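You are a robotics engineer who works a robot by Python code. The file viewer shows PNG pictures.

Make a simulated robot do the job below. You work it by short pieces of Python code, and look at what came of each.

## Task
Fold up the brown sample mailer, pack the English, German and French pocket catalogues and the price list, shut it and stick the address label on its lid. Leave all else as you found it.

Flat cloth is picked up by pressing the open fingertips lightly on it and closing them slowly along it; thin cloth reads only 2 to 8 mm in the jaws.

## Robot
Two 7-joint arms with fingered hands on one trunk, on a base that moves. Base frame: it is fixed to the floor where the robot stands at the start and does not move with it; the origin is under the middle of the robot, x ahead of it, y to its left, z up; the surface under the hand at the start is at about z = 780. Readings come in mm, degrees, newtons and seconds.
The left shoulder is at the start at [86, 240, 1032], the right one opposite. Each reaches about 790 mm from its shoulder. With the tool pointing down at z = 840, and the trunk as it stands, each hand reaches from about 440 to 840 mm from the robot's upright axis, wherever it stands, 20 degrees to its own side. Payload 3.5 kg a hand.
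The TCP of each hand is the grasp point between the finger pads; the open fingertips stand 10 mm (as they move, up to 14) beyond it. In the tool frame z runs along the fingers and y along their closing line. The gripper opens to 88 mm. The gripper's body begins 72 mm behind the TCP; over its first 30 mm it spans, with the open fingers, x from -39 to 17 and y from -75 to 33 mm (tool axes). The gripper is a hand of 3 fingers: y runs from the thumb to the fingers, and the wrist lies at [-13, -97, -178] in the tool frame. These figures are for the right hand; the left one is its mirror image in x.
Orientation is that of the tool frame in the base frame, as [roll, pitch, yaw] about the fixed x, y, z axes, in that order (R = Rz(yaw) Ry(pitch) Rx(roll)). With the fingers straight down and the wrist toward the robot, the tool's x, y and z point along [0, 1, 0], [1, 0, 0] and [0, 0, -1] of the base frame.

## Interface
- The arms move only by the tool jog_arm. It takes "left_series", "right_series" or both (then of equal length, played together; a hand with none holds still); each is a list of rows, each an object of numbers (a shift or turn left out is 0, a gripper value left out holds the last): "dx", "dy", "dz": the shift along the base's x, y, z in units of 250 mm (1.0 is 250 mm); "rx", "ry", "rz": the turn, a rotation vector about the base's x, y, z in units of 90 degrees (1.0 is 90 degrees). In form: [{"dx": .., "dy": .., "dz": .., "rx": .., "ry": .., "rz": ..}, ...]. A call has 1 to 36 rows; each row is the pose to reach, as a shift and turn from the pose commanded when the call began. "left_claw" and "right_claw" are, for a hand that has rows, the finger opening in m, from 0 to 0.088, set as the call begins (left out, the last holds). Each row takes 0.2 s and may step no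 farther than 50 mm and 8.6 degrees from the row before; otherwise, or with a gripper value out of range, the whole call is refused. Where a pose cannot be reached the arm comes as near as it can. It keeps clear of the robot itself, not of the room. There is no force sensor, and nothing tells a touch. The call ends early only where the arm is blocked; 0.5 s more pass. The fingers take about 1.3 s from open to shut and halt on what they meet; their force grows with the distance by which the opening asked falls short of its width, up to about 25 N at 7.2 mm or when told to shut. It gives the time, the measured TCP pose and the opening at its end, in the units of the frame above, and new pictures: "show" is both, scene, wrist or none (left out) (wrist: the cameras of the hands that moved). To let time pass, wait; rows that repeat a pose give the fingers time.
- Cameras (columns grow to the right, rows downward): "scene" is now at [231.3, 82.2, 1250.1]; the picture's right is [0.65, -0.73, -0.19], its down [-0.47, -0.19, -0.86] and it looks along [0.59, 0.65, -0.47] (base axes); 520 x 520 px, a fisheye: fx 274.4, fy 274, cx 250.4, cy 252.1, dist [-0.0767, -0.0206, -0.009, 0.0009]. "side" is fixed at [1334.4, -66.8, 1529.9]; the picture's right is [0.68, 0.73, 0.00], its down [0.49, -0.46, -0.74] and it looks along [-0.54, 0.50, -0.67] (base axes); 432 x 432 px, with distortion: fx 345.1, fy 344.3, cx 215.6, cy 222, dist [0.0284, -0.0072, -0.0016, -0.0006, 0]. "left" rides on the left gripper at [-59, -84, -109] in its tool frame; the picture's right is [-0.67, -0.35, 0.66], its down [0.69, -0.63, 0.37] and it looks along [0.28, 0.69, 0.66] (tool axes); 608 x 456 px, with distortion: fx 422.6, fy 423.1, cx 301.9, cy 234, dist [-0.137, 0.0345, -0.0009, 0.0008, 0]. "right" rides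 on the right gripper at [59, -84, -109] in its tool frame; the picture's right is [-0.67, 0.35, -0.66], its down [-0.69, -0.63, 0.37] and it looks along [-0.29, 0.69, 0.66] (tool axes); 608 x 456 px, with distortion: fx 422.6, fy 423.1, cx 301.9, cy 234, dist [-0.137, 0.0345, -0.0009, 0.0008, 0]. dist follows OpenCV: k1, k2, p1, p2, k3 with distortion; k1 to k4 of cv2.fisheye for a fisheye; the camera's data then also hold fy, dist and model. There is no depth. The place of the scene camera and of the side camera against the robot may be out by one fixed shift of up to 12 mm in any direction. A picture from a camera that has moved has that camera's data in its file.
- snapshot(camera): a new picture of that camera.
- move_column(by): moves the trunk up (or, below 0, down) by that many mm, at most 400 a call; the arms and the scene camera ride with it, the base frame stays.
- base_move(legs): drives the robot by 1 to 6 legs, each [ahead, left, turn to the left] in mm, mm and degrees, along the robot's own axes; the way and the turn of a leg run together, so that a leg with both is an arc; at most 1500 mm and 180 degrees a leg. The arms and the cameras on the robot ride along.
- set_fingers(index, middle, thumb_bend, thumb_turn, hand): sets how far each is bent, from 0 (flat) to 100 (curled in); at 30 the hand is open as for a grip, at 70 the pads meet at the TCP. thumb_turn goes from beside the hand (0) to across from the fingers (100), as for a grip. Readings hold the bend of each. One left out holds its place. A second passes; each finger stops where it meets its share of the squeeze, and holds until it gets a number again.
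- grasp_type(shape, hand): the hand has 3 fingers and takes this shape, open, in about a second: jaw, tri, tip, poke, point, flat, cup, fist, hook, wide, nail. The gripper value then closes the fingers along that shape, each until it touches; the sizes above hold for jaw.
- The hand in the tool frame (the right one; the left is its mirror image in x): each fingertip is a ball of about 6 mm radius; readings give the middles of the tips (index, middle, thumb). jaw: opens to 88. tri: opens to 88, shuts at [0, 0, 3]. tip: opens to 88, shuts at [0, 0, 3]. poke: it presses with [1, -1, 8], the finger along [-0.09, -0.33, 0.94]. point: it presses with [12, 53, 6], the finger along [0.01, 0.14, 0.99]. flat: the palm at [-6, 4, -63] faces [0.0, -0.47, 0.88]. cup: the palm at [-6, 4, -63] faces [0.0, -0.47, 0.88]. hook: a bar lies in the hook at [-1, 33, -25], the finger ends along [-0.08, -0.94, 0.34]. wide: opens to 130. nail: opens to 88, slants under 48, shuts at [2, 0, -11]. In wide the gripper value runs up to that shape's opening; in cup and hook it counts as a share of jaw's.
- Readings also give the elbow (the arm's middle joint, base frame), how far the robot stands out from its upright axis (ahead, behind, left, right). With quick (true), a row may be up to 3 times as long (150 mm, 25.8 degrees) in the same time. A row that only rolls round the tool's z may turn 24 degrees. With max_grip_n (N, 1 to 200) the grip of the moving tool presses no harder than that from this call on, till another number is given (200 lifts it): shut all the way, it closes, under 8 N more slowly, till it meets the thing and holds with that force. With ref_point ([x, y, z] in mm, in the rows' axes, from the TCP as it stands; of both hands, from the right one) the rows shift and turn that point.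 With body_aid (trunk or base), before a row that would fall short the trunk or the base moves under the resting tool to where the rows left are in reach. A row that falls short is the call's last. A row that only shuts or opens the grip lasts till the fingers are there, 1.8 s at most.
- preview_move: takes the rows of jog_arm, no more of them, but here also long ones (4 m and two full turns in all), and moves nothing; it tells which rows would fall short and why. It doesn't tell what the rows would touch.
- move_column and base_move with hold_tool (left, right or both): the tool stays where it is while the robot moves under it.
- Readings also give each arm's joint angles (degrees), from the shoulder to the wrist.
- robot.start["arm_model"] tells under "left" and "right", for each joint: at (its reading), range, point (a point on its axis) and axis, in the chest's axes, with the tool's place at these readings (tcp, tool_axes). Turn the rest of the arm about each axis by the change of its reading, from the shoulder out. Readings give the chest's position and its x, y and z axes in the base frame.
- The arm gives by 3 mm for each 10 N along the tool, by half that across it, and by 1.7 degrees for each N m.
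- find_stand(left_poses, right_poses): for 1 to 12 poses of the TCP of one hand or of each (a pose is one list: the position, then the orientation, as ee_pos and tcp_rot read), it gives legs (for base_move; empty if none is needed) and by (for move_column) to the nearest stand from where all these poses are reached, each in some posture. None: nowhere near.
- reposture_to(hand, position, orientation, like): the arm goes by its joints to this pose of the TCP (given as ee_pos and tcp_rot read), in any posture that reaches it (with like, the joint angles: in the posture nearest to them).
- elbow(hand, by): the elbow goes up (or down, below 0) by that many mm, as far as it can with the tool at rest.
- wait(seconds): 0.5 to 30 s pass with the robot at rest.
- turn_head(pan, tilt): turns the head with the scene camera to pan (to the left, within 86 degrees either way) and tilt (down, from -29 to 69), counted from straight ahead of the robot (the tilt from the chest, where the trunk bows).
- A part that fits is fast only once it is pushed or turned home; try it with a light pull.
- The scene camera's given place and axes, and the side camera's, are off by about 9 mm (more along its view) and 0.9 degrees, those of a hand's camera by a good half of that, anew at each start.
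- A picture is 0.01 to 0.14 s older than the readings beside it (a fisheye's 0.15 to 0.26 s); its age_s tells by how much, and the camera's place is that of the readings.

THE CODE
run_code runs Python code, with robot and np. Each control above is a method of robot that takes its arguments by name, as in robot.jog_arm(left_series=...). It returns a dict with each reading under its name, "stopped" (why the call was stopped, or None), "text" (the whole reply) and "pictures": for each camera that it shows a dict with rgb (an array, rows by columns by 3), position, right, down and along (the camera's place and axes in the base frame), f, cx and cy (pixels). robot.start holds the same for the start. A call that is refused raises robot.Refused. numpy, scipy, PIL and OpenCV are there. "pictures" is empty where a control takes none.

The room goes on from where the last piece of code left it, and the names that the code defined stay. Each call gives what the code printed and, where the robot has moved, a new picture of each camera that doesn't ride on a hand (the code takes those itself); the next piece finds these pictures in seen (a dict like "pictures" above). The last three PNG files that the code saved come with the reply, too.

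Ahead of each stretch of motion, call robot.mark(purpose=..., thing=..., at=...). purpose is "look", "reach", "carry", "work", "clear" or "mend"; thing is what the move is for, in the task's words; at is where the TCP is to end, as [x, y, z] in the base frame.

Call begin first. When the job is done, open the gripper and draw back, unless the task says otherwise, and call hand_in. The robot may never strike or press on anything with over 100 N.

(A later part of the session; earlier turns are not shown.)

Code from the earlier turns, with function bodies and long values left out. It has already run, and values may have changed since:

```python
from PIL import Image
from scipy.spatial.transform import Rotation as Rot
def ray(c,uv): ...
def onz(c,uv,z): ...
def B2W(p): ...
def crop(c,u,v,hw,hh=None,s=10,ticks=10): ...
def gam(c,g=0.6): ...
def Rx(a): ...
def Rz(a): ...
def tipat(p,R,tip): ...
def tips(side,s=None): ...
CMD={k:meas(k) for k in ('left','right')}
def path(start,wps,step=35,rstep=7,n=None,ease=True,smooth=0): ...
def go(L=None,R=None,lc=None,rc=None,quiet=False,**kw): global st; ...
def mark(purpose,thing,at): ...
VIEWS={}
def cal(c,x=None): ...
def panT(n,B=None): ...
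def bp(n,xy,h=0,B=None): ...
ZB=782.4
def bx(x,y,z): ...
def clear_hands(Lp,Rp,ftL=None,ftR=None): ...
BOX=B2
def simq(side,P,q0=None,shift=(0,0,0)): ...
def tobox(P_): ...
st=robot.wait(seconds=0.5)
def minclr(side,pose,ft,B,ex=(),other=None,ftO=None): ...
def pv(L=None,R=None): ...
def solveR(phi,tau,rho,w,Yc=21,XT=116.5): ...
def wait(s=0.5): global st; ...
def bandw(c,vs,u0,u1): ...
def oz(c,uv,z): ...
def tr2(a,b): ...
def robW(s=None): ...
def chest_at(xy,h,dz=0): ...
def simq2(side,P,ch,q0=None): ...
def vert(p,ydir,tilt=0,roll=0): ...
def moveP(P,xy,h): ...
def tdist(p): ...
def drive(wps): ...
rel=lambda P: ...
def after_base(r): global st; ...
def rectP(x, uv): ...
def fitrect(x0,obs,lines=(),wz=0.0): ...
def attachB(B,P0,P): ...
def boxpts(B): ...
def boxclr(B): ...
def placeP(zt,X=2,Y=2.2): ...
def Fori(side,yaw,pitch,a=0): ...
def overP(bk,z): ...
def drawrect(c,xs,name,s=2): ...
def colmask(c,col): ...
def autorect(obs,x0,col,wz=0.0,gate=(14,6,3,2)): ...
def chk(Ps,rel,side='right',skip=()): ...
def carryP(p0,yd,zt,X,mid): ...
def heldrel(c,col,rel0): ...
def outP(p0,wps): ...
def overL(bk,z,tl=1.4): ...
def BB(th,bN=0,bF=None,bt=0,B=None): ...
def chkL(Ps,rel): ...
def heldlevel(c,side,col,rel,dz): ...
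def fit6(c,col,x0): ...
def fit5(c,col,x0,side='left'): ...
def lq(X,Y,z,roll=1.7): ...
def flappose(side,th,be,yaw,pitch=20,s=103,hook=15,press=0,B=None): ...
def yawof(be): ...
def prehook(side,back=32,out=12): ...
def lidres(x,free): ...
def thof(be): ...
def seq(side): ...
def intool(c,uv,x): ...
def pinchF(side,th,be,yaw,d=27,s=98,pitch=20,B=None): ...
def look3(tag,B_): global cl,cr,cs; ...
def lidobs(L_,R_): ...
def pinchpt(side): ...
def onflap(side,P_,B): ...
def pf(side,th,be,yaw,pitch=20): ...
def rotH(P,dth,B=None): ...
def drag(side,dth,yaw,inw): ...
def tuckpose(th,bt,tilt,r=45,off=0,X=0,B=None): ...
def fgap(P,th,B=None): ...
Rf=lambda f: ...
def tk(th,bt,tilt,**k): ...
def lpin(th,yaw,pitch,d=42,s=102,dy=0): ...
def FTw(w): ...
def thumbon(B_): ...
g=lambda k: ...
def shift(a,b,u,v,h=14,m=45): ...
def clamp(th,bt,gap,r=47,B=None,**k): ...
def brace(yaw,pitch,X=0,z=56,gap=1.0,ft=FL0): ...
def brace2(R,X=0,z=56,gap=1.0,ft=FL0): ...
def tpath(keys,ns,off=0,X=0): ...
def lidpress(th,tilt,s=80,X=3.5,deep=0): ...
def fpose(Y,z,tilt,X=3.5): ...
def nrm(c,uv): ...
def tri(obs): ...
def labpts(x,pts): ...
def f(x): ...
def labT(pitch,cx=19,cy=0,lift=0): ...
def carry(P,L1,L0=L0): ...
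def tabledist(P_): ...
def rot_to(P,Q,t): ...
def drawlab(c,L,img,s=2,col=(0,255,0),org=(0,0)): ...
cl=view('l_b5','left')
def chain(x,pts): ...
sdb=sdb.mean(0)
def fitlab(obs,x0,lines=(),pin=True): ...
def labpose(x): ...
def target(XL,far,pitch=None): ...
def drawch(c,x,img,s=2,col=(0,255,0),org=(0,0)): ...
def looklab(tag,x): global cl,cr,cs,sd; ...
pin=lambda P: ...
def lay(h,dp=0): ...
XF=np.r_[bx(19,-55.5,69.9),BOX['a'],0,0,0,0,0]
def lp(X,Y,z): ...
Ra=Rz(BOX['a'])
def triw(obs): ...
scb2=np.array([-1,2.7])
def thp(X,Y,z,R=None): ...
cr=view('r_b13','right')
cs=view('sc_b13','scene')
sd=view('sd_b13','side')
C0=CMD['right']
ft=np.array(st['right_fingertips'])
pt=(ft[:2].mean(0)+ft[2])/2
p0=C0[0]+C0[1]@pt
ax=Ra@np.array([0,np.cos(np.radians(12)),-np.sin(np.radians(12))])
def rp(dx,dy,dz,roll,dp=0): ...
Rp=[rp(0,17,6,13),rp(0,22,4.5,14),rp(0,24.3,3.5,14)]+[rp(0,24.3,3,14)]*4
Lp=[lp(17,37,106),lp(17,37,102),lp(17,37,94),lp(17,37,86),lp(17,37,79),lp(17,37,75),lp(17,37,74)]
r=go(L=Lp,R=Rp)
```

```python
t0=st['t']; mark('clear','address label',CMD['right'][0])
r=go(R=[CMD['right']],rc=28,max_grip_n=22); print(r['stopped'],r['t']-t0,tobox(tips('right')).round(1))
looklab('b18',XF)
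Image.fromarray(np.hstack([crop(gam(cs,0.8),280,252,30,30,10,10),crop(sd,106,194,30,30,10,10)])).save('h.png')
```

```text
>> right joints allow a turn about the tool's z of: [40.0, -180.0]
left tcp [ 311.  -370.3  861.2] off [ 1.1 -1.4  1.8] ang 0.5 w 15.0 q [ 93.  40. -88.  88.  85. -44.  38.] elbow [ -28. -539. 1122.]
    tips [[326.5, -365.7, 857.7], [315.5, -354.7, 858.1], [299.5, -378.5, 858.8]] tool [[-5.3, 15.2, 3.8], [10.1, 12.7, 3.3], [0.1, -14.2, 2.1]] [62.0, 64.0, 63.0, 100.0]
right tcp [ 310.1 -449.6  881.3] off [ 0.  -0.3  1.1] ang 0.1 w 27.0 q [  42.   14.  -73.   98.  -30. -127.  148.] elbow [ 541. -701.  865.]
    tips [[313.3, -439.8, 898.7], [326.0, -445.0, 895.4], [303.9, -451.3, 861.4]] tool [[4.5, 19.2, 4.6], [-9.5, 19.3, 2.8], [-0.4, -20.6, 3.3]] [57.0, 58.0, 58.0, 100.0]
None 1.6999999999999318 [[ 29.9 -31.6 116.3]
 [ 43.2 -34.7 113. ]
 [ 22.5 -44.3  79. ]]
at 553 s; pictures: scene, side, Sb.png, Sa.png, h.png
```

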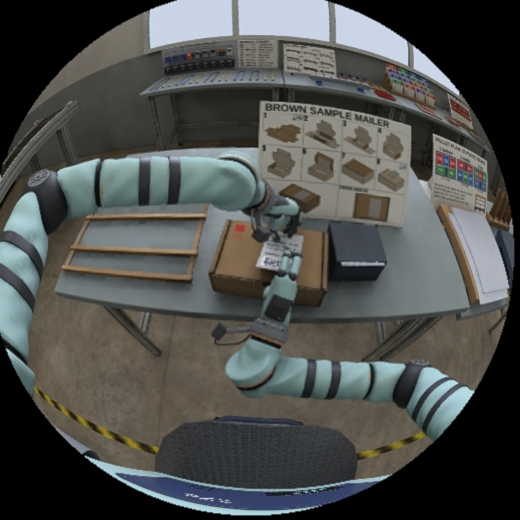

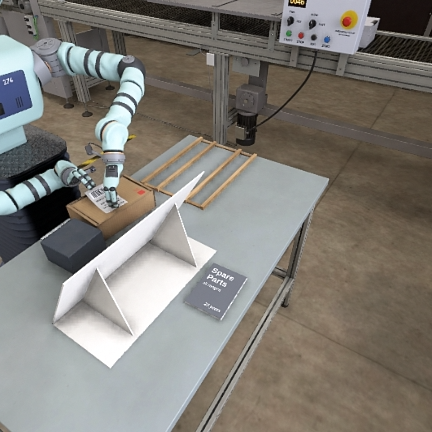

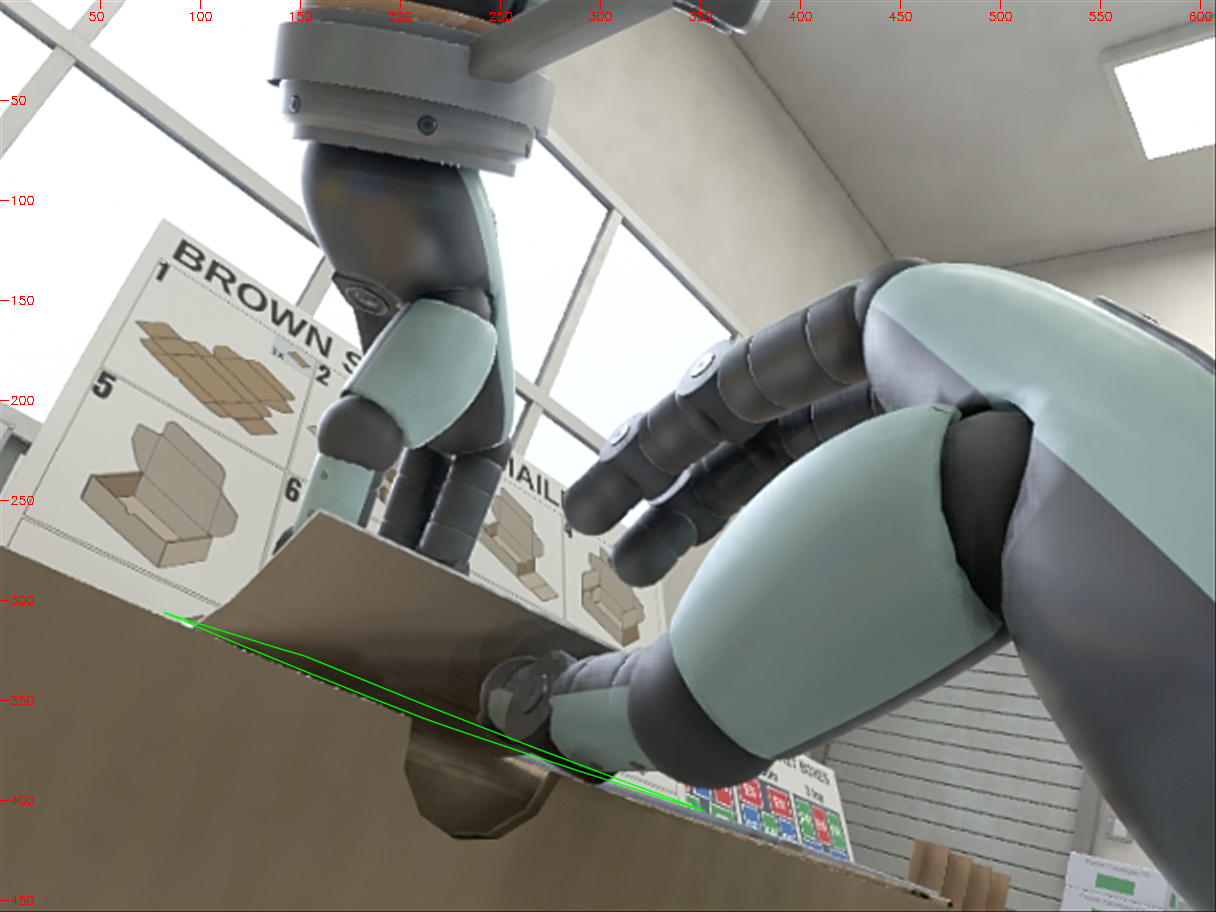

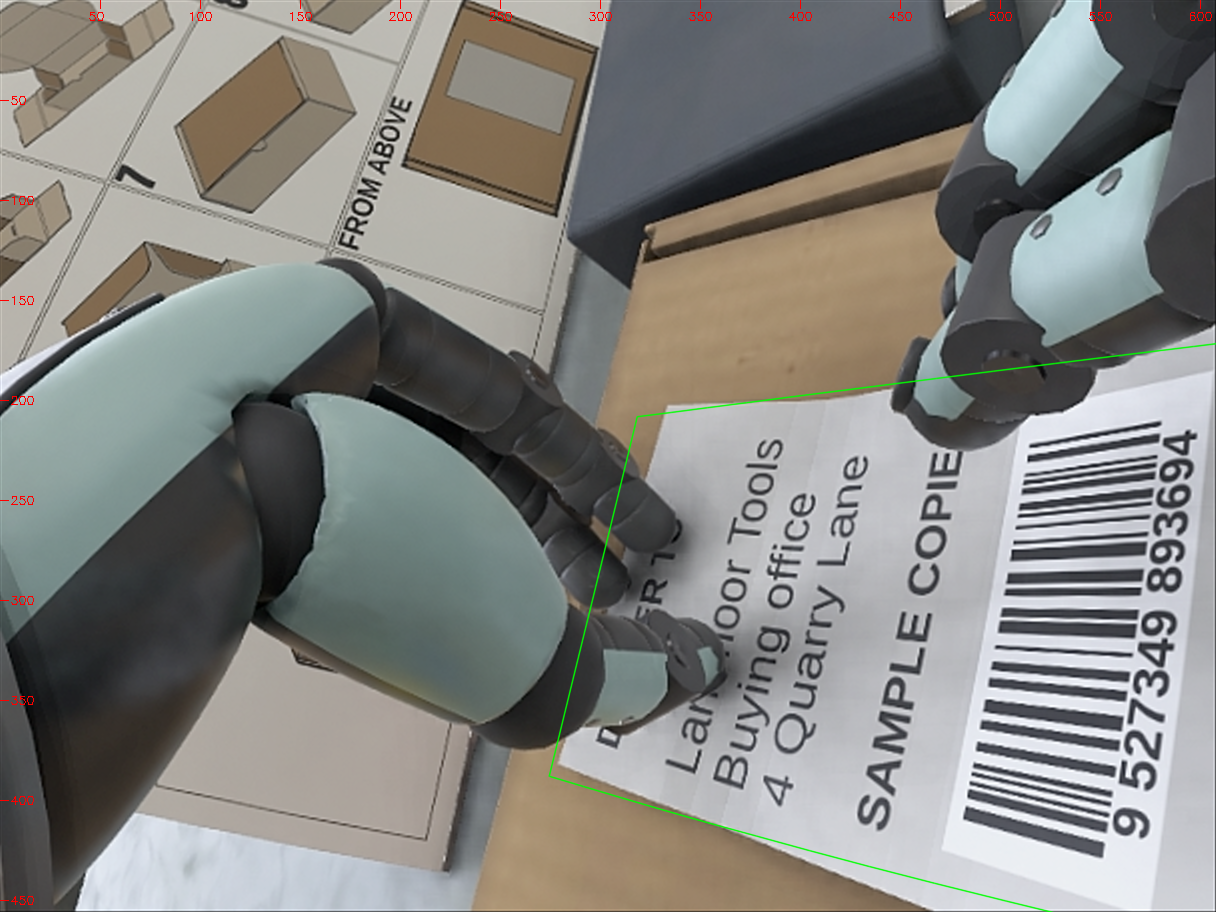

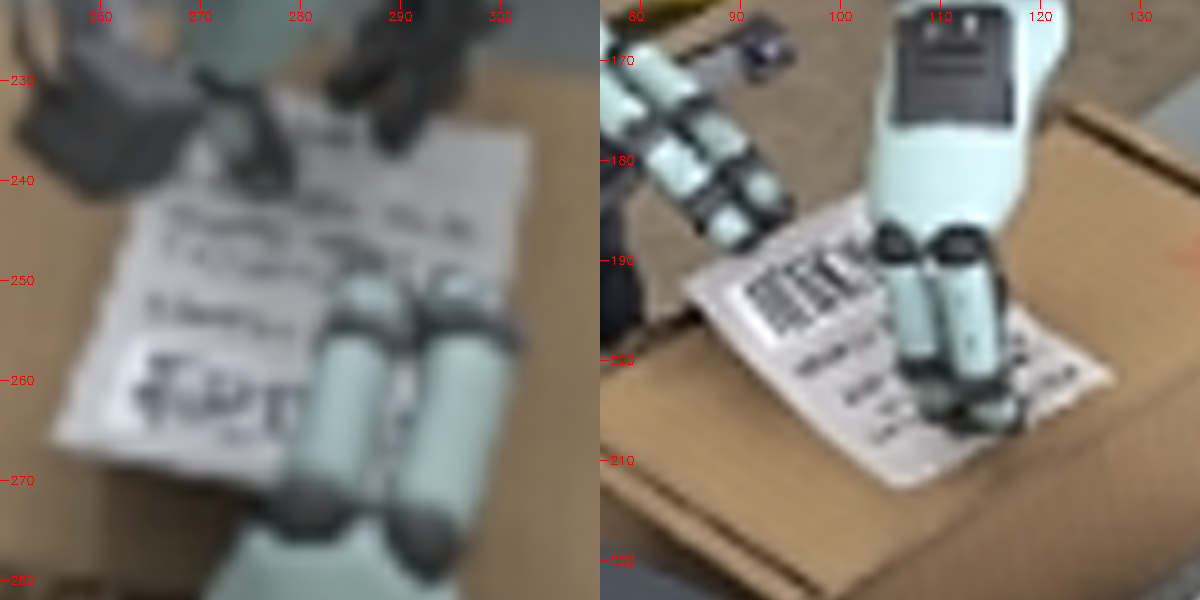

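```python
C0=CMD['right']
Rp=[(C0[0]+Ra@d,C0[1]) for d in np.array([(0.5,-4,0.7),(1.5,-12,1.2),(2.5,-22,1.5),(4,-34,1.5),(7,-50,2)],float)]
for P in Rp: print(minclr('right',P,st['right_fingertips'],BOX))
mark('clear','address label',Rp[-1][0])
r=go(R=Rp); print(r['stopped'])
looklab('b19',XF)
Image.fromarray(np.hstack([crop(gam(cs,0.8),280,255,30,30,10,10),crop(sd,106,196,30,30,10,10)])).save('h.png')
```

```text
(4.6, 'lid:t3')
(3.8, 'front:t3')
(6.1, 'lid:t_tip')
(5.4, 'front:t_tip')
(16.5, 'front:t_tip')
  >> right joints allow a turn about the tool's z of: [40.0, -200.0]
left tcp [ 310.2 -369.7  861.1] off [ 0.3 -0.8  1.7] ang 0.5 w 16.6 q [ 93.  40. -88.  88.  85. -44.  38.] elbow [ -28. -539. 1122.]
    tips [[323.8, -367.6, 858.7], [316.1, -353.8, 858.8], [299.0, -376.9, 858.1]] tool [[-6.2, 12.3, 2.7], [9.5, 14.1, 2.6], [0.7, -13.3, 2.7]] [64.0, 63.0, 63.0, 100.0]
right tcp [ 309.2 -501.8  883.7] off [-0.  -2.   1.5] ang 0.2 w 26.5 q [  37.   14.  -77.  104.  -33. -132.  146.] elbow [ 545. -723.  849.]
    tips [[312.3, -492.0, 901.1], [325.0, -497.2, 897.8], [303.1, -503.5, 863.8]] tool [[4.5, 19.2, 4.6], [-9.5, 19.3, 2.8], [-0.4, -20.6, 3.3]] [57.0, 58.0, 58.0, 100.0]
None
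at 555 s; pictures: scene, side, Sb.png, Sa.png, h.png
```

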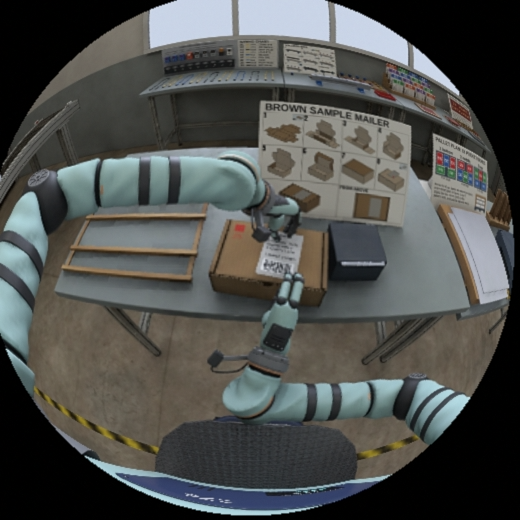

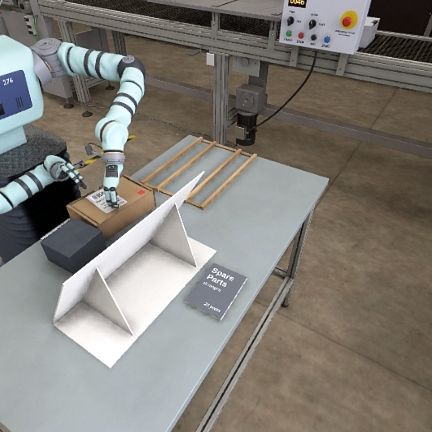

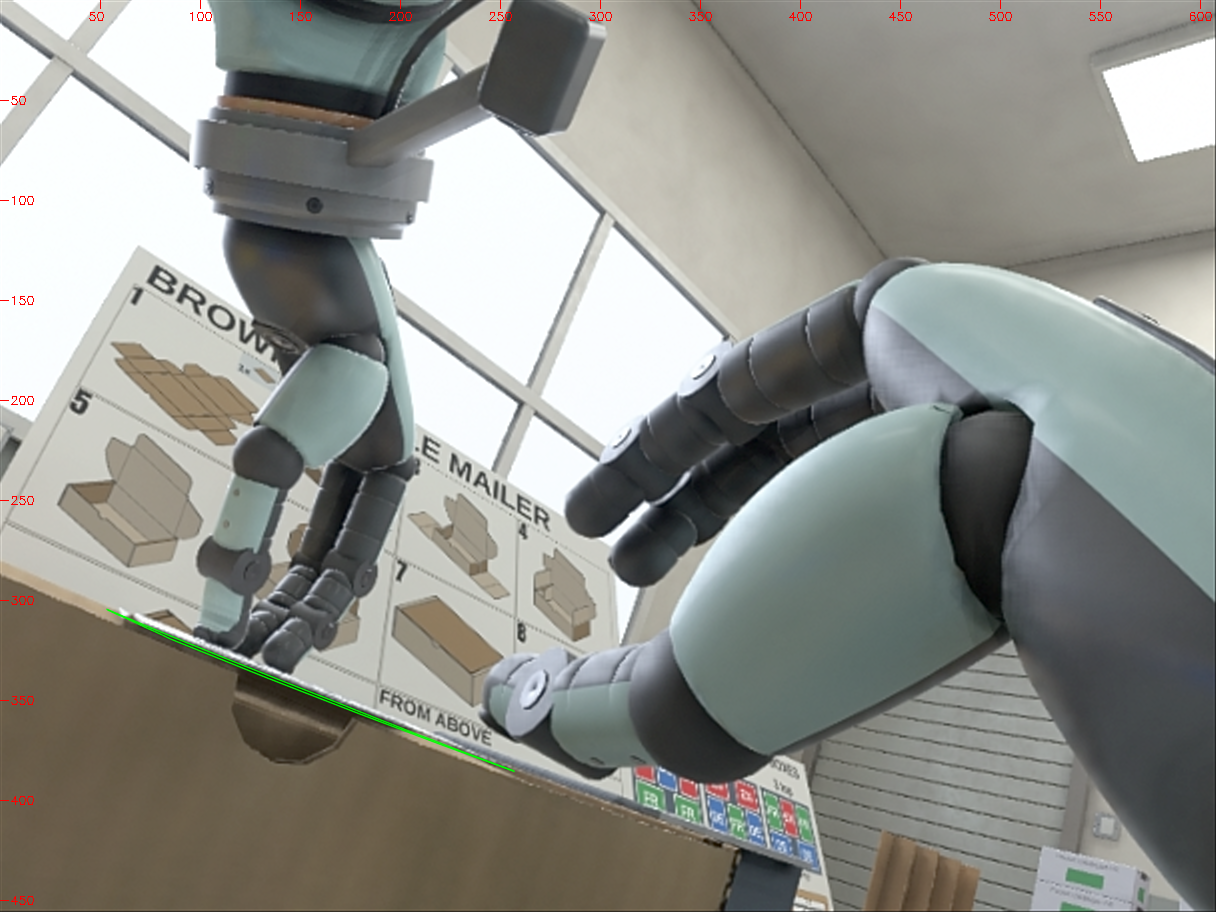

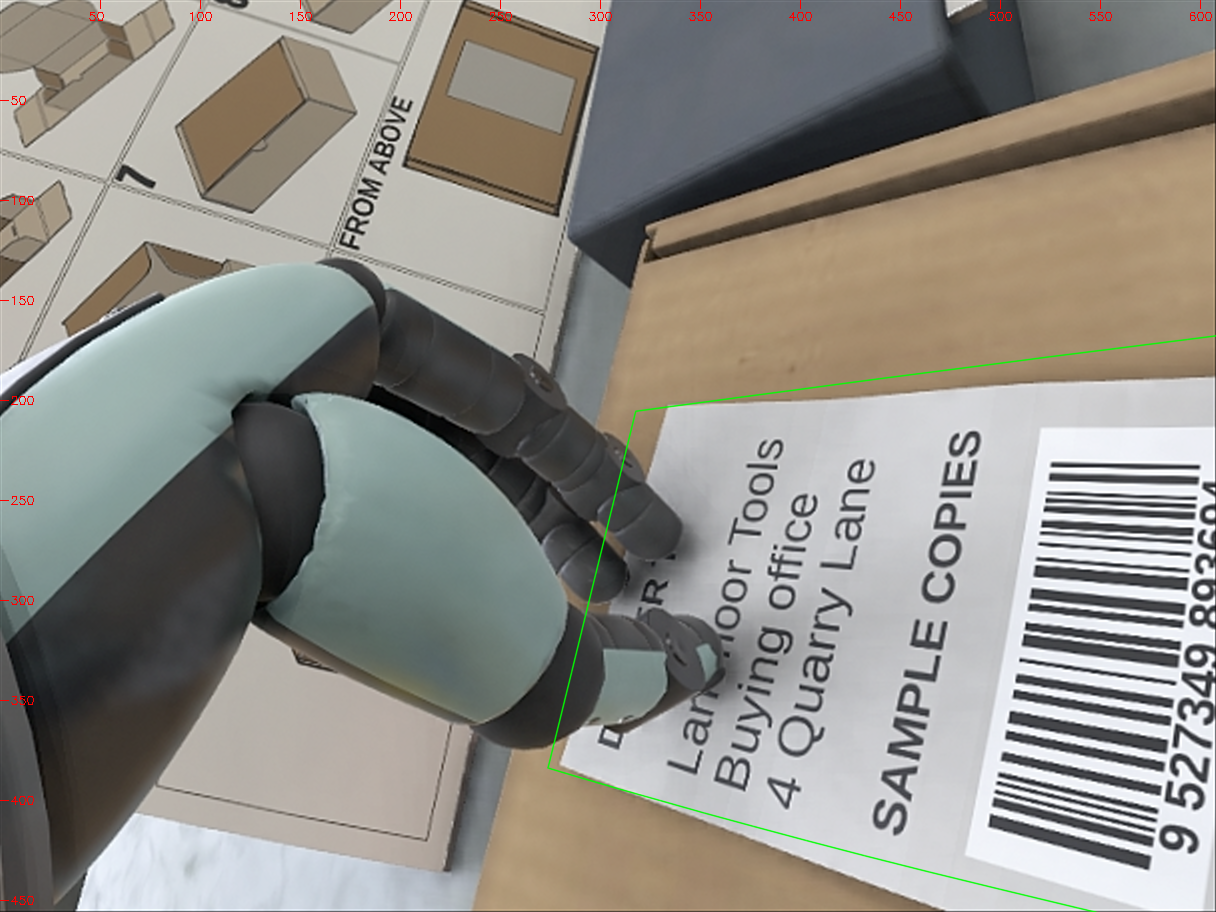

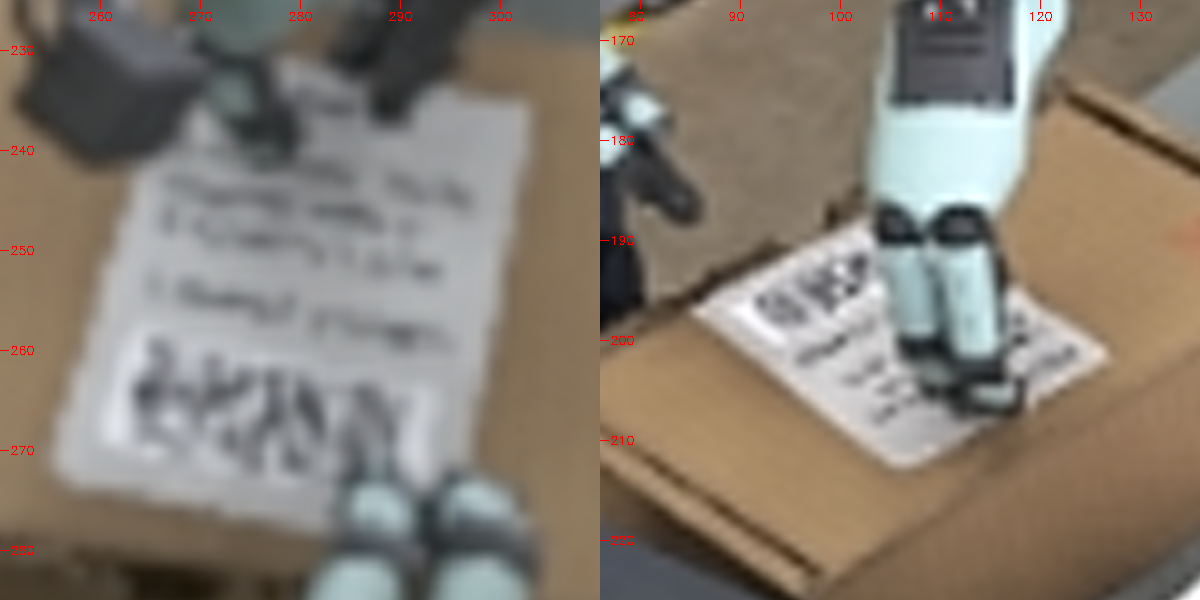

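```python
def onlid(c,uv,h=0.6):
    T=panT('lid'); cc=cal(c); o=B2W(cc['position']); d=B2W(cc['position']+ray(cc,np.array(uv,float)))-o
    n=T[:3,2]; t=((T[:3,3]+n*(-2-h))-o)@n/(d@n); return tobox(o+d*t)
for nm,uv in (('far left',(279.7,382.5)),('far right',(333.5,202.7)),('left edge',(463,455)),('right edge',(607,188)),('lid right edge a',(324,132)),('lid right edge b',(607,62)),('hinge a',(238,455)),('hinge b',(321,130))): print(nm,onlid(cl,uv).round(1))
print('side near right',onlid(sd,np.array((85,197))-sdb).round(1),'far right',onlid(sd,np.array((106,213))-sdb).round(1),'far left',onlid(sd,np.array((127.3,201.7))-sdb).round(1))
print('scene near left',onlid(cs,np.array((255,272.5))-scb2).round(1),'far right',onlid(cs,np.array((303,235.3))-scb2).round(1))
print(tobox(bp('lid',(0,280.8),-2)).round(1),tobox(bp('lid',(0,141.3),-2)).round(1))
```

```text
far left [-17.9  55.2  70.2]
far right [57.2 49.4 70. ]
left edge [-24.  -17.4  68.5]
right edge [ 51.9 -49.   67.8]
lid right edge a [96.4 65.7 70.4]
lid right edge b [ 96.1 -50.6  67.8]
hinge a [-48.9  67.8  70.5]
hinge b [98.2 68.1 70.5]
side near right [ 49.3 -59.8  67.6] far right [58.7 55.3 70.2] far left [-16.4  63.5  70.4]
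scene near left [-24.2 -55.5  67.7] far right [60.6 54.  70.1]
[ -0.  -66.4  66.8] [-0.  73.1 70. ]
at 555 s; pictures: none, as the robot has not moved
```

```python
C0=CMD['left']; cen=tips('left').mean(0)
def twist(a,d):
    R=Rz(a); return (cen+R@(C0[0]-cen)+Ra@np.array(d,float),R@C0[1])
Lp=[twist(1.5,(0,0.5,0)),twist(3.5,(0,1,0)),twist(5,(0,1.5,0))]
mark('work','address label (turn it square)',Lp[-1][0])
r=go(L=Lp); print(r['stopped'])
looklab('b20',XF)
for nm,uv in (('wall corner',(0,0)),): pass
Image.fromarray(np.hstack([crop(gam(cs,0.8),280,255,30,30,10,10),crop(sd,106,196,30,30,10,10)])).save('h.png')
```

```text
>> left joints allow a turn about the tool's z of: [80.0, -120.0]
left tcp [ 310.5 -369.3  861.3] off [ 0.1 -1.6  1.9] ang 0.8 w 12.6 q [ 94.  39. -88.  90.  79. -45.  48.] elbow [ -24. -537. 1120.]
    tips [[323.8, -363.7, 857.6], [314.2, -354.5, 858.6], [301.4, -377.7, 858.5]] tool [[-4.4, 13.6, 4.1], [8.8, 12.4, 3.0], [-0.4, -12.5, 2.4]] [63.0, 64.0, 64.0, 100.0]
right tcp [ 308.9 -501.8  883.9] off [-0.4 -2.   1.7] ang 0.2 w 26.5 q [  37.   14.  -77.  104.  -33. -132.  146.] elbow [ 545. -723.  849.]
    tips [[312.0, -492.1, 901.4], [324.7, -497.2, 898.0], [302.8, -503.4, 864.0]] tool [[4.5, 19.2, 4.6], [-9.5, 19.3, 2.8], [-0.4, -20.6, 3.3]] [57.0, 58.0, 58.0, 100.0]
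None
at 556 s; pictures: scene, side, Sb.png, Sa.png, h.png
```

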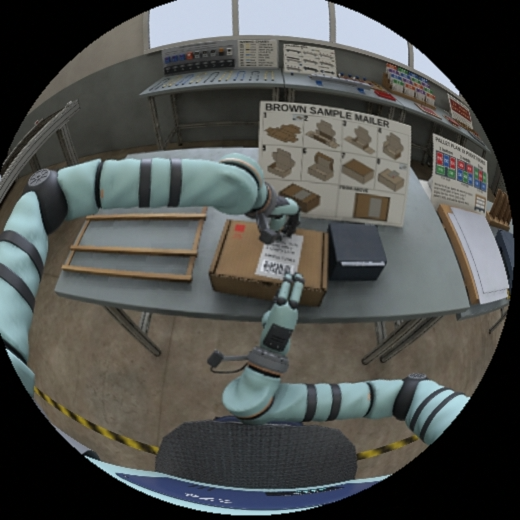

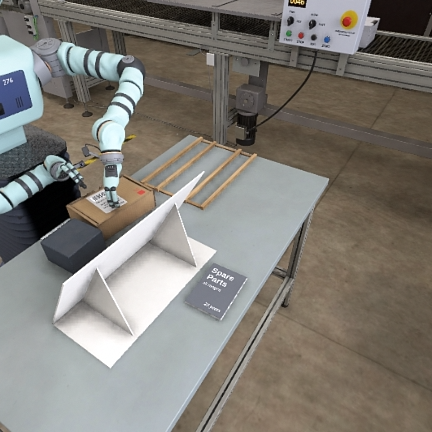

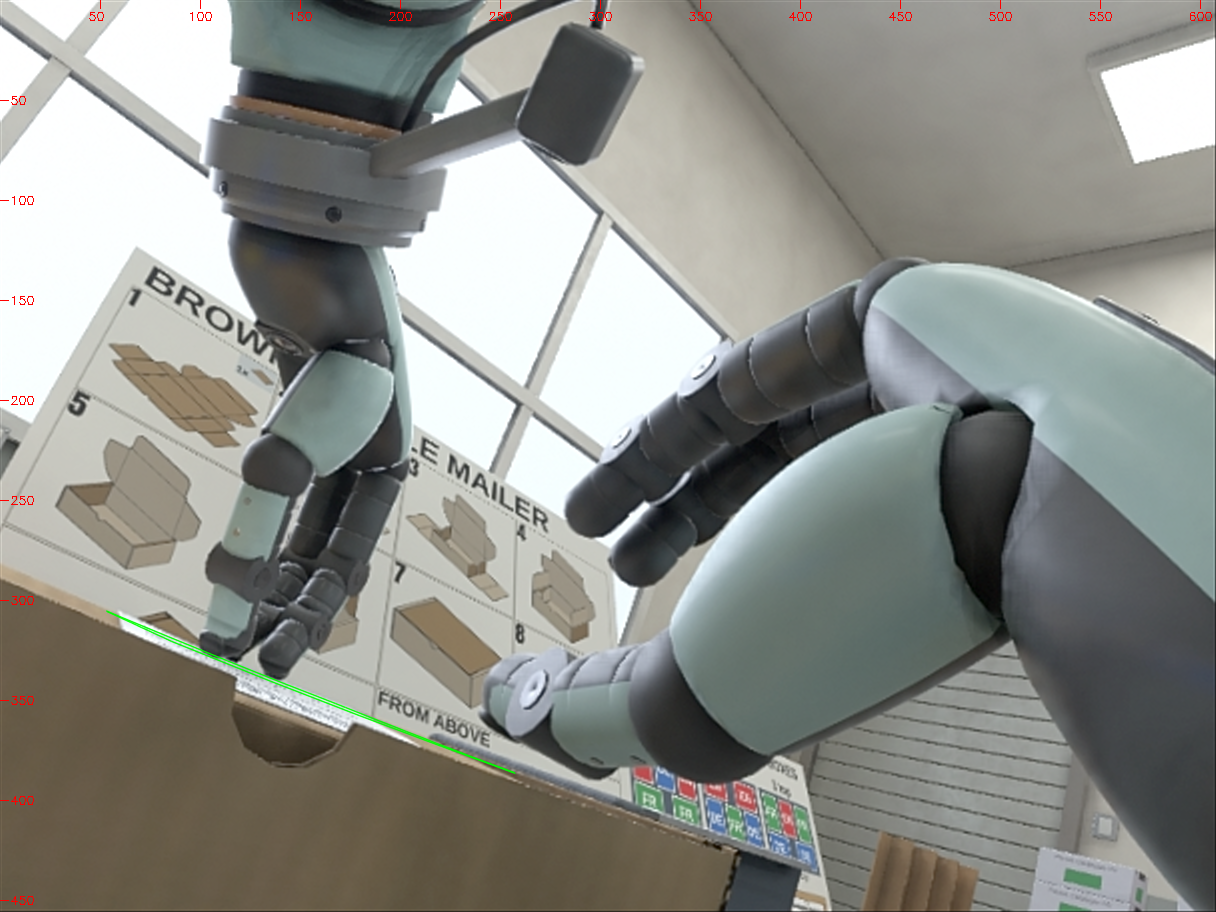

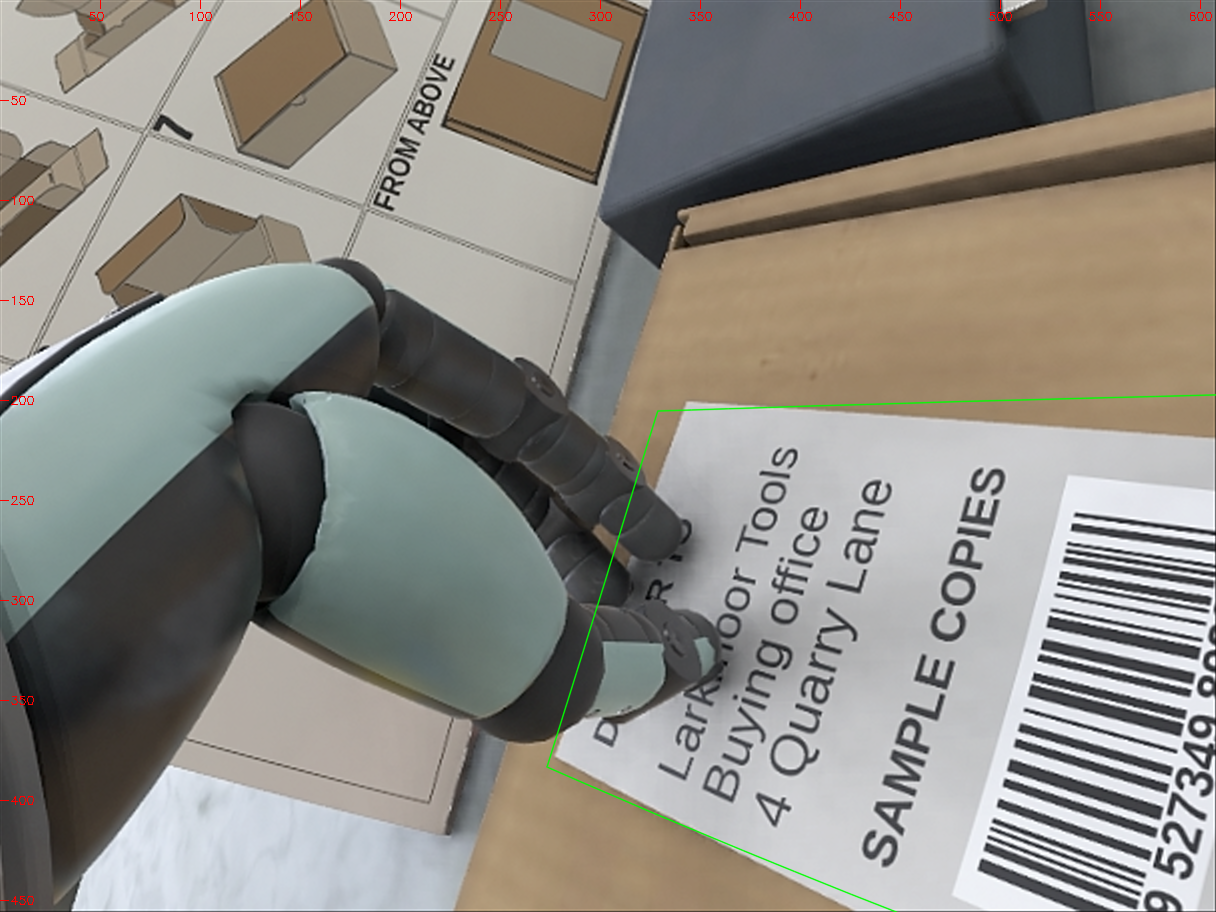

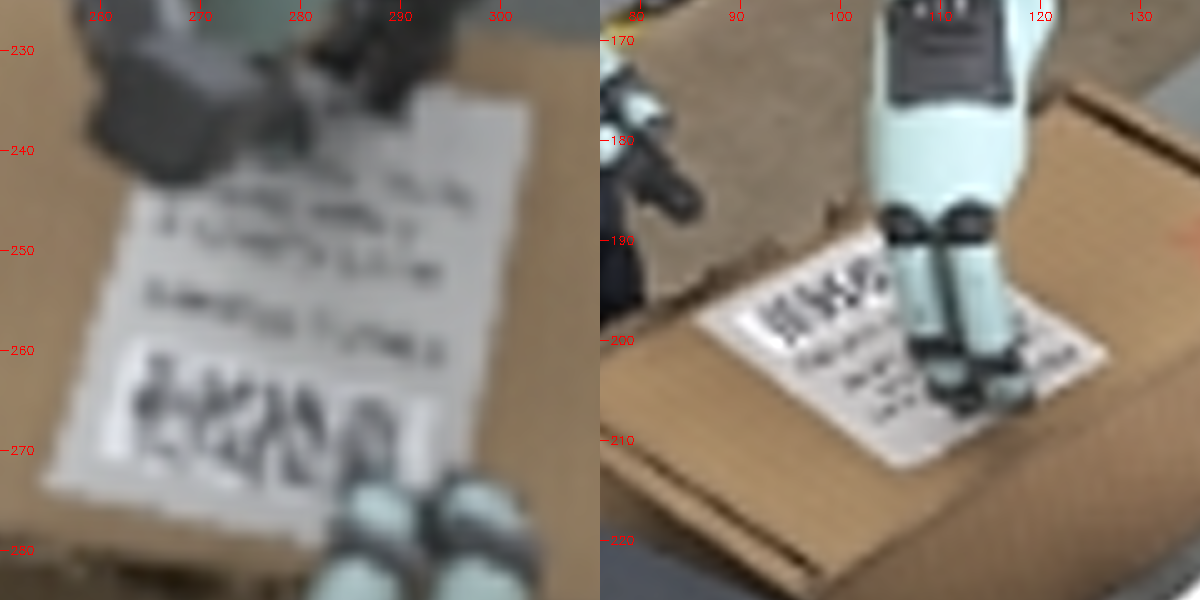

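```python
RLp=CMD['left'][1]; FTL=np.array([[-4.8,12.6,3.4],[8.8,13,3.2],[0,-13,2.3]]); offL=np.array([0.8,-1.3,-0.2])
cenL=np.array([1.2,1.0,2.9])
def dab(X,Y,z):
    P=tipat(bx(X,Y,z),RLp,cenL); return (P[0]-offL,P[1])
LC=np.array([16.8,0.8]); Rl=Rz(-4.5)[:2,:2]
seq=[(0,0),(0,-38),(25.3,-38),(25.3,0),(25.3,38),(-25.3,38),(-25.3,0),(-25.3,-38)]
prev=tobox(CMD['left'][0]+offL+RLp@cenL)[:2]; Lp=[]
for uv in seq:
    q=LC+Rl@np.array(uv,float)+[0,-1]; zp=69.7-(73-q[1])*np.tan(np.radians(2.3))+3.8
    Lp+=[dab(*(prev+(q-prev)*0.25),82),dab(*(prev+(q-prev)*0.92),81),dab(*q,zp),dab(*q,zp)]; prev=q
    print(np.round(tobox(Lp[-1][0]+offL+FTL@RLp.T)-np.r_[LC,0])@Rz(-4.5)//1)
C0=CMD['right']; REST=(np.array([420,-600,905.]),Rot.from_rotvec(np.radians(-12)*ax).as_matrix()@C0[1])
Rp=path(C0,[(C0[0]+Ra@[25,-45,5],C0[1]),REST],n=7,smooth=0.5); Rp+=[Rp[-1]]*(len(Lp)-len(Rp))
print(clear_hands(Lp,Rp)); o=simq('right',Rp[:7]); print(o[-1][0].round(),max(np.max(e[1]) for e in o))
o=simq('left',Lp); print(np.array([e[0] for e in o]).min(0).round(),np.array([e[0] for e in o]).max(0).round(),max(np.max(e[1]) for e in o))
print(pv(L=Lp,R=Rp), [minclr('left',P,FTL,BOX,ex=[('lid',('t_tip','i_tip','m_tip'))]) for P in Lp[2::4]])
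```

```text
[[ 11.   4.  69.]
 [  0.  13.  69.]
 [ -7. -14.  70.]]
[[ 11. -34.  68.]
 [  0. -26.  68.]
 [ -8. -51.  68.]]
[[ 36. -34.  68.]
 [ 26. -26.  68.]
 [ 18. -51.  68.]]
[[ 36.   4.  69.]
 [ 26.  13.  69.]
 [ 18. -13.  70.]]
[[36. 43. 71.]
 [26. 51. 71.]
 [18. 24. 71.]]
[[-14.  43.  71.]
 [-25.  51.  71.]
 [-33.  24.  72.]]
[[-14.   4.  69.]
 [-25.  13.  70.]
 [-33. -14.  70.]]
[[-14. -34.  68.]
 [-25. -25.  68.]
 [-33. -51.  68.]]
[ 55.  57.  65.  84. 108. 124. 132. 132. 129. 113. 107. 107. 113. 119. 116. 116. 123. 133. 131. 131. 145. 174. 175. 175. 174. 166. 163. 163. 164. 159. 156.
 156.]
[  30.   40.  -90.  133.  -39. -140.  139.] 3.5876019622306317e-13
[ 91.  34. -90.  87.  66. -55.  45.] [ 95.  50. -89. 110.  82. -44.  72.] 4.737073490410173e-13
every row is in reach [(5.4, 'lid:m4'), (4.7, 'lid:m4'), (4.7, 'lid:m4'), (5.3, 'lid:m4'), (6.0, 'lid:m4'), (6.1, 'lid:m4'), (5.4, 'lid:m4'), (4.7, 'lid:m4')]
at 556 s; pictures: scene, side
```

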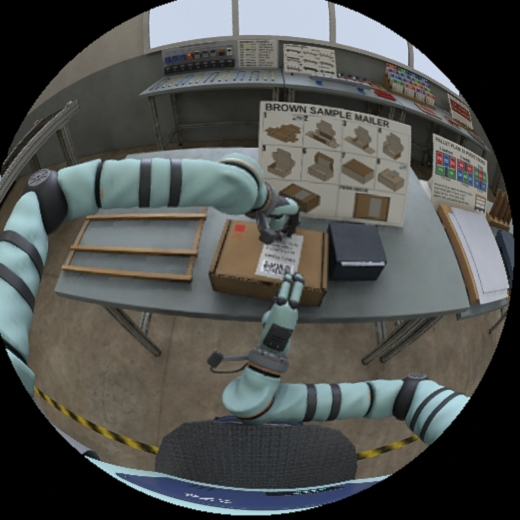

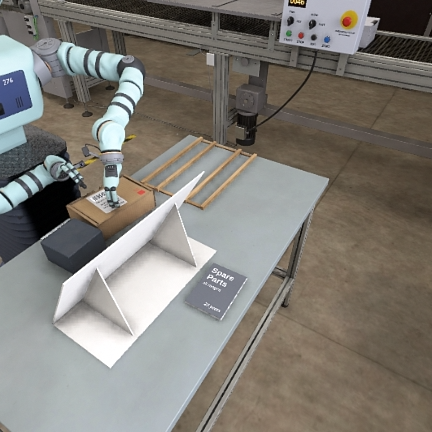

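```python
mark('work','address label (press it on the lid)',Lp[7][0])
r=go(L=Lp[:8],R=Rp[:8]); print(r['stopped'],tobox(tips('left')).round(1))
looklab('b21',XF)
Image.fromarray(np.hstack([crop(gam(cs,0.8),270,260,65,50,5,10),crop(sd,110,198,55,50,5,10)])).save('h.png')
```

```text
>> left joints allow a turn about the tool's z of: [20.0, -80.0]
  >> right joints allow a turn about the tool's z of: [70.0, -40.0]
left tcp [ 297.1 -445.4  858.7] off [ 1.6 -1.4  4.2] ang 0.6 w 15.8 q [ 91.  46. -88. 110.  66. -54.  68.] elbow [ -63. -546. 1118.]
    tips [[311.1, -441.0, 855.9], [301.2, -430.6, 856.0], [287.4, -454.0, 856.2]] tool [[-5.7, 13.4, 3.1], [8.6, 12.7, 3.0], [-0.1, -13.0, 2.2]] [64.0, 64.0, 63.0, 100.0]
right tcp [ 419.  -601.6  906. ] off [-1.  -1.6  1. ] ang 0.2 w 26.5 q [  28.   39.  -88.  133.  -44. -136.  136.] elbow [ 671. -781.  873.]
    tips [[418.2, -591.3, 923.4], [431.5, -596.0, 922.8], [417.1, -604.0, 885.4]] tool [[4.5, 19.2, 4.6], [-9.5, 19.3, 2.8], [-0.4, -20.6, 3.3]] [57.0, 58.0, 58.0, 100.0]
None [[ 27.9 -33.1  73.5]
 [ 16.6 -24.3  73.6]
 [  6.6 -49.5  73.8]]
at 558 s; pictures: scene, side, Sb.png, Sa.png, h.png
```

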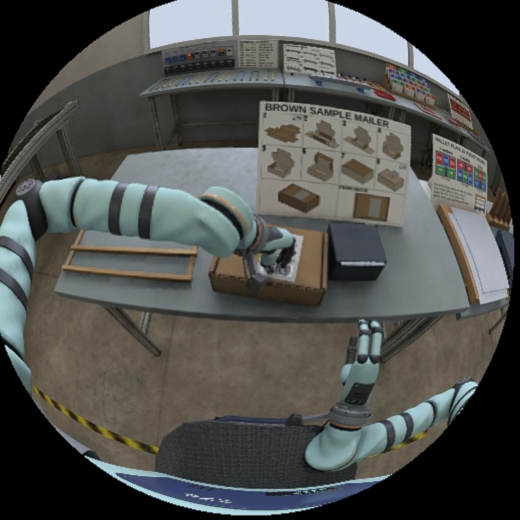

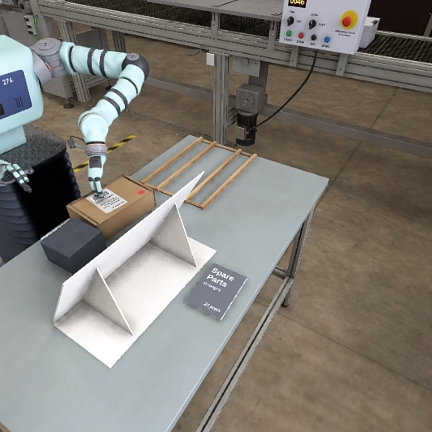

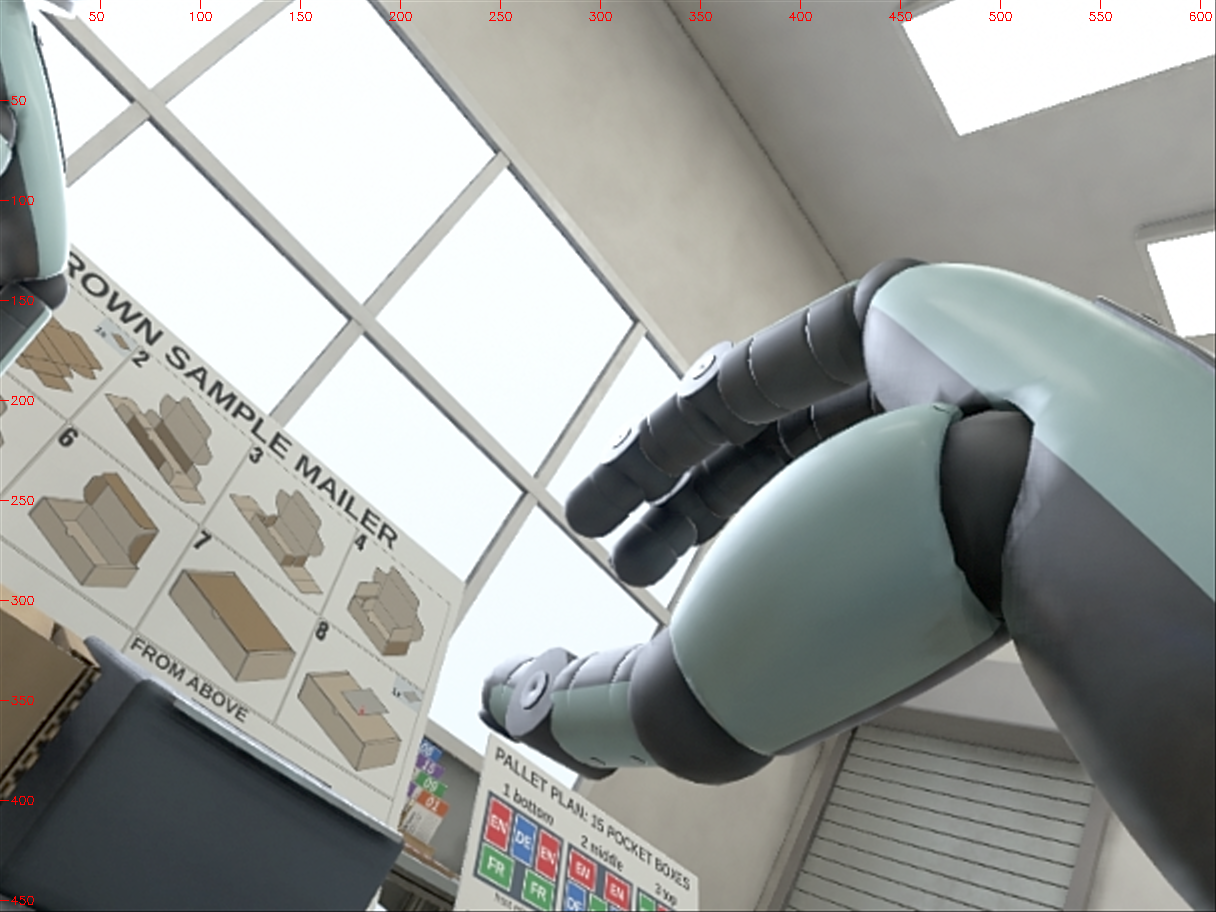

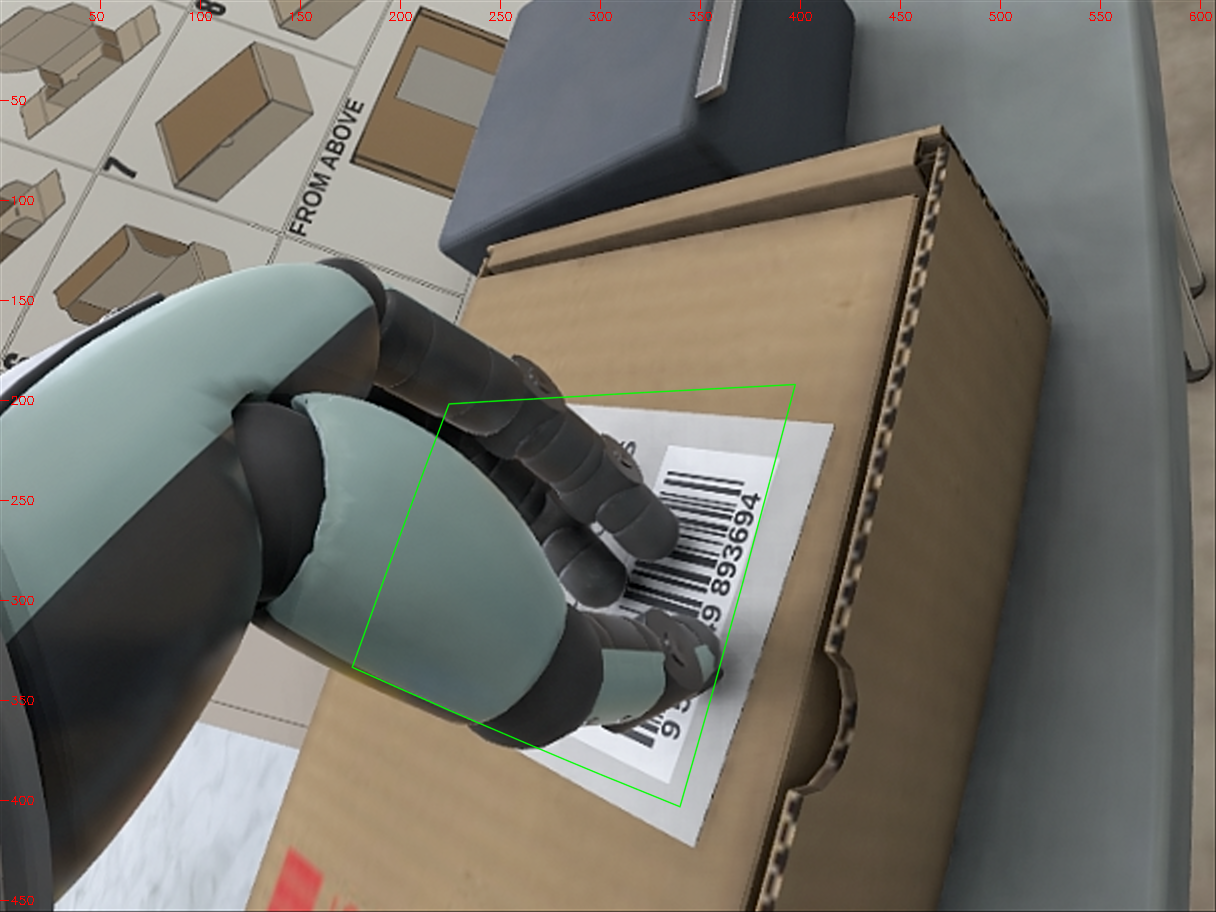

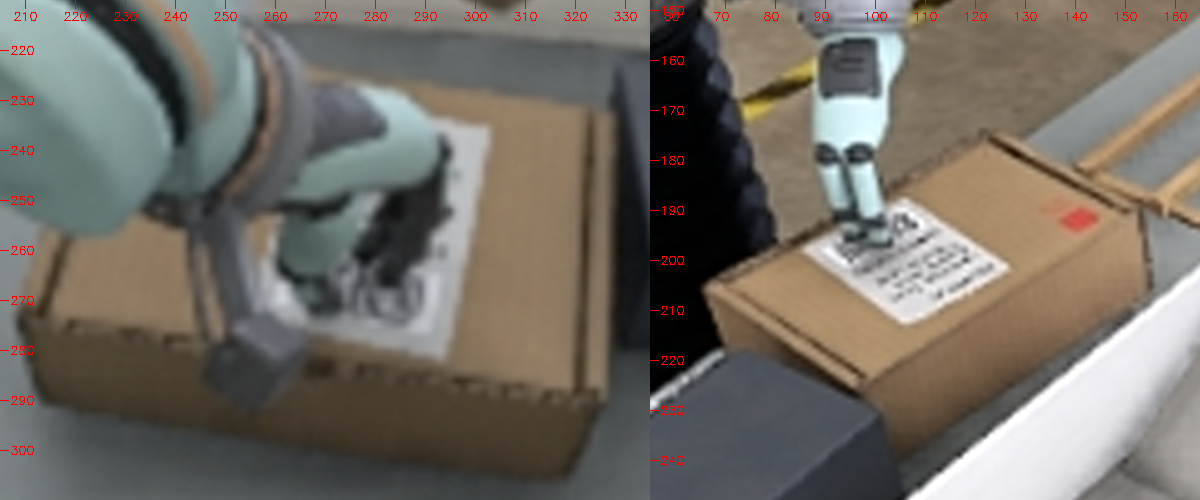

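```python
Lq=[(P[0]+[0,0,0.8 if i%4>=2 else 0],P[1]) for i,P in enumerate(Lp[8:])]
mark('work','address label (press it on the lid)',Lq[-1][0])
r=go(L=Lq); print(r['stopped'],tobox(tips('left')).round(1))
looklab('b22',XF)
Image.fromarray(np.hstack([crop(gam(cs,0.8),270,260,65,50,5,10),crop(sd,110,198,55,50,5,10)])).save('h.png')
```

```text
>> left joints allow a turn about the tool's z of: [10.0, -80.0]
left tcp [ 273.2 -439.5  858.6] off [ 2.3 -1.3  3.2] ang 0.6 w 15.7 q [ 90.  50. -89. 111.  67. -51.  65.] elbow [ -81. -553. 1124.]
    tips [[287.2, -435.0, 855.8], [277.3, -424.6, 855.9], [263.5, -448.0, 856.1]] tool [[-5.7, 13.4, 3.1], [8.6, 12.7, 3.0], [-0.1, -13.0, 2.2]] [64.0, 64.0, 63.0, 100.0]
right tcp [ 419.  -601.7  906. ] off [-1.  -1.7  1. ] ang 0.2 w 26.5 q [  28.   39.  -88.  133.  -44. -136.  136.] elbow [ 671. -782.  875.]
    tips [[418.2, -591.4, 923.4], [431.5, -596.0, 922.8], [417.0, -604.1, 885.4]] tool [[4.5, 19.2, 4.6], [-9.5, 19.3, 2.8], [-0.4, -20.6, 3.3]] [57.0, 58.0, 58.0, 100.0]
None [[  3.4 -30.9  73.4]
 [ -7.9 -22.1  73.5]
 [-18.  -47.4  73.7]]
at 563 s; pictures: scene, side, Sb.png, Sa.png, h.png
```

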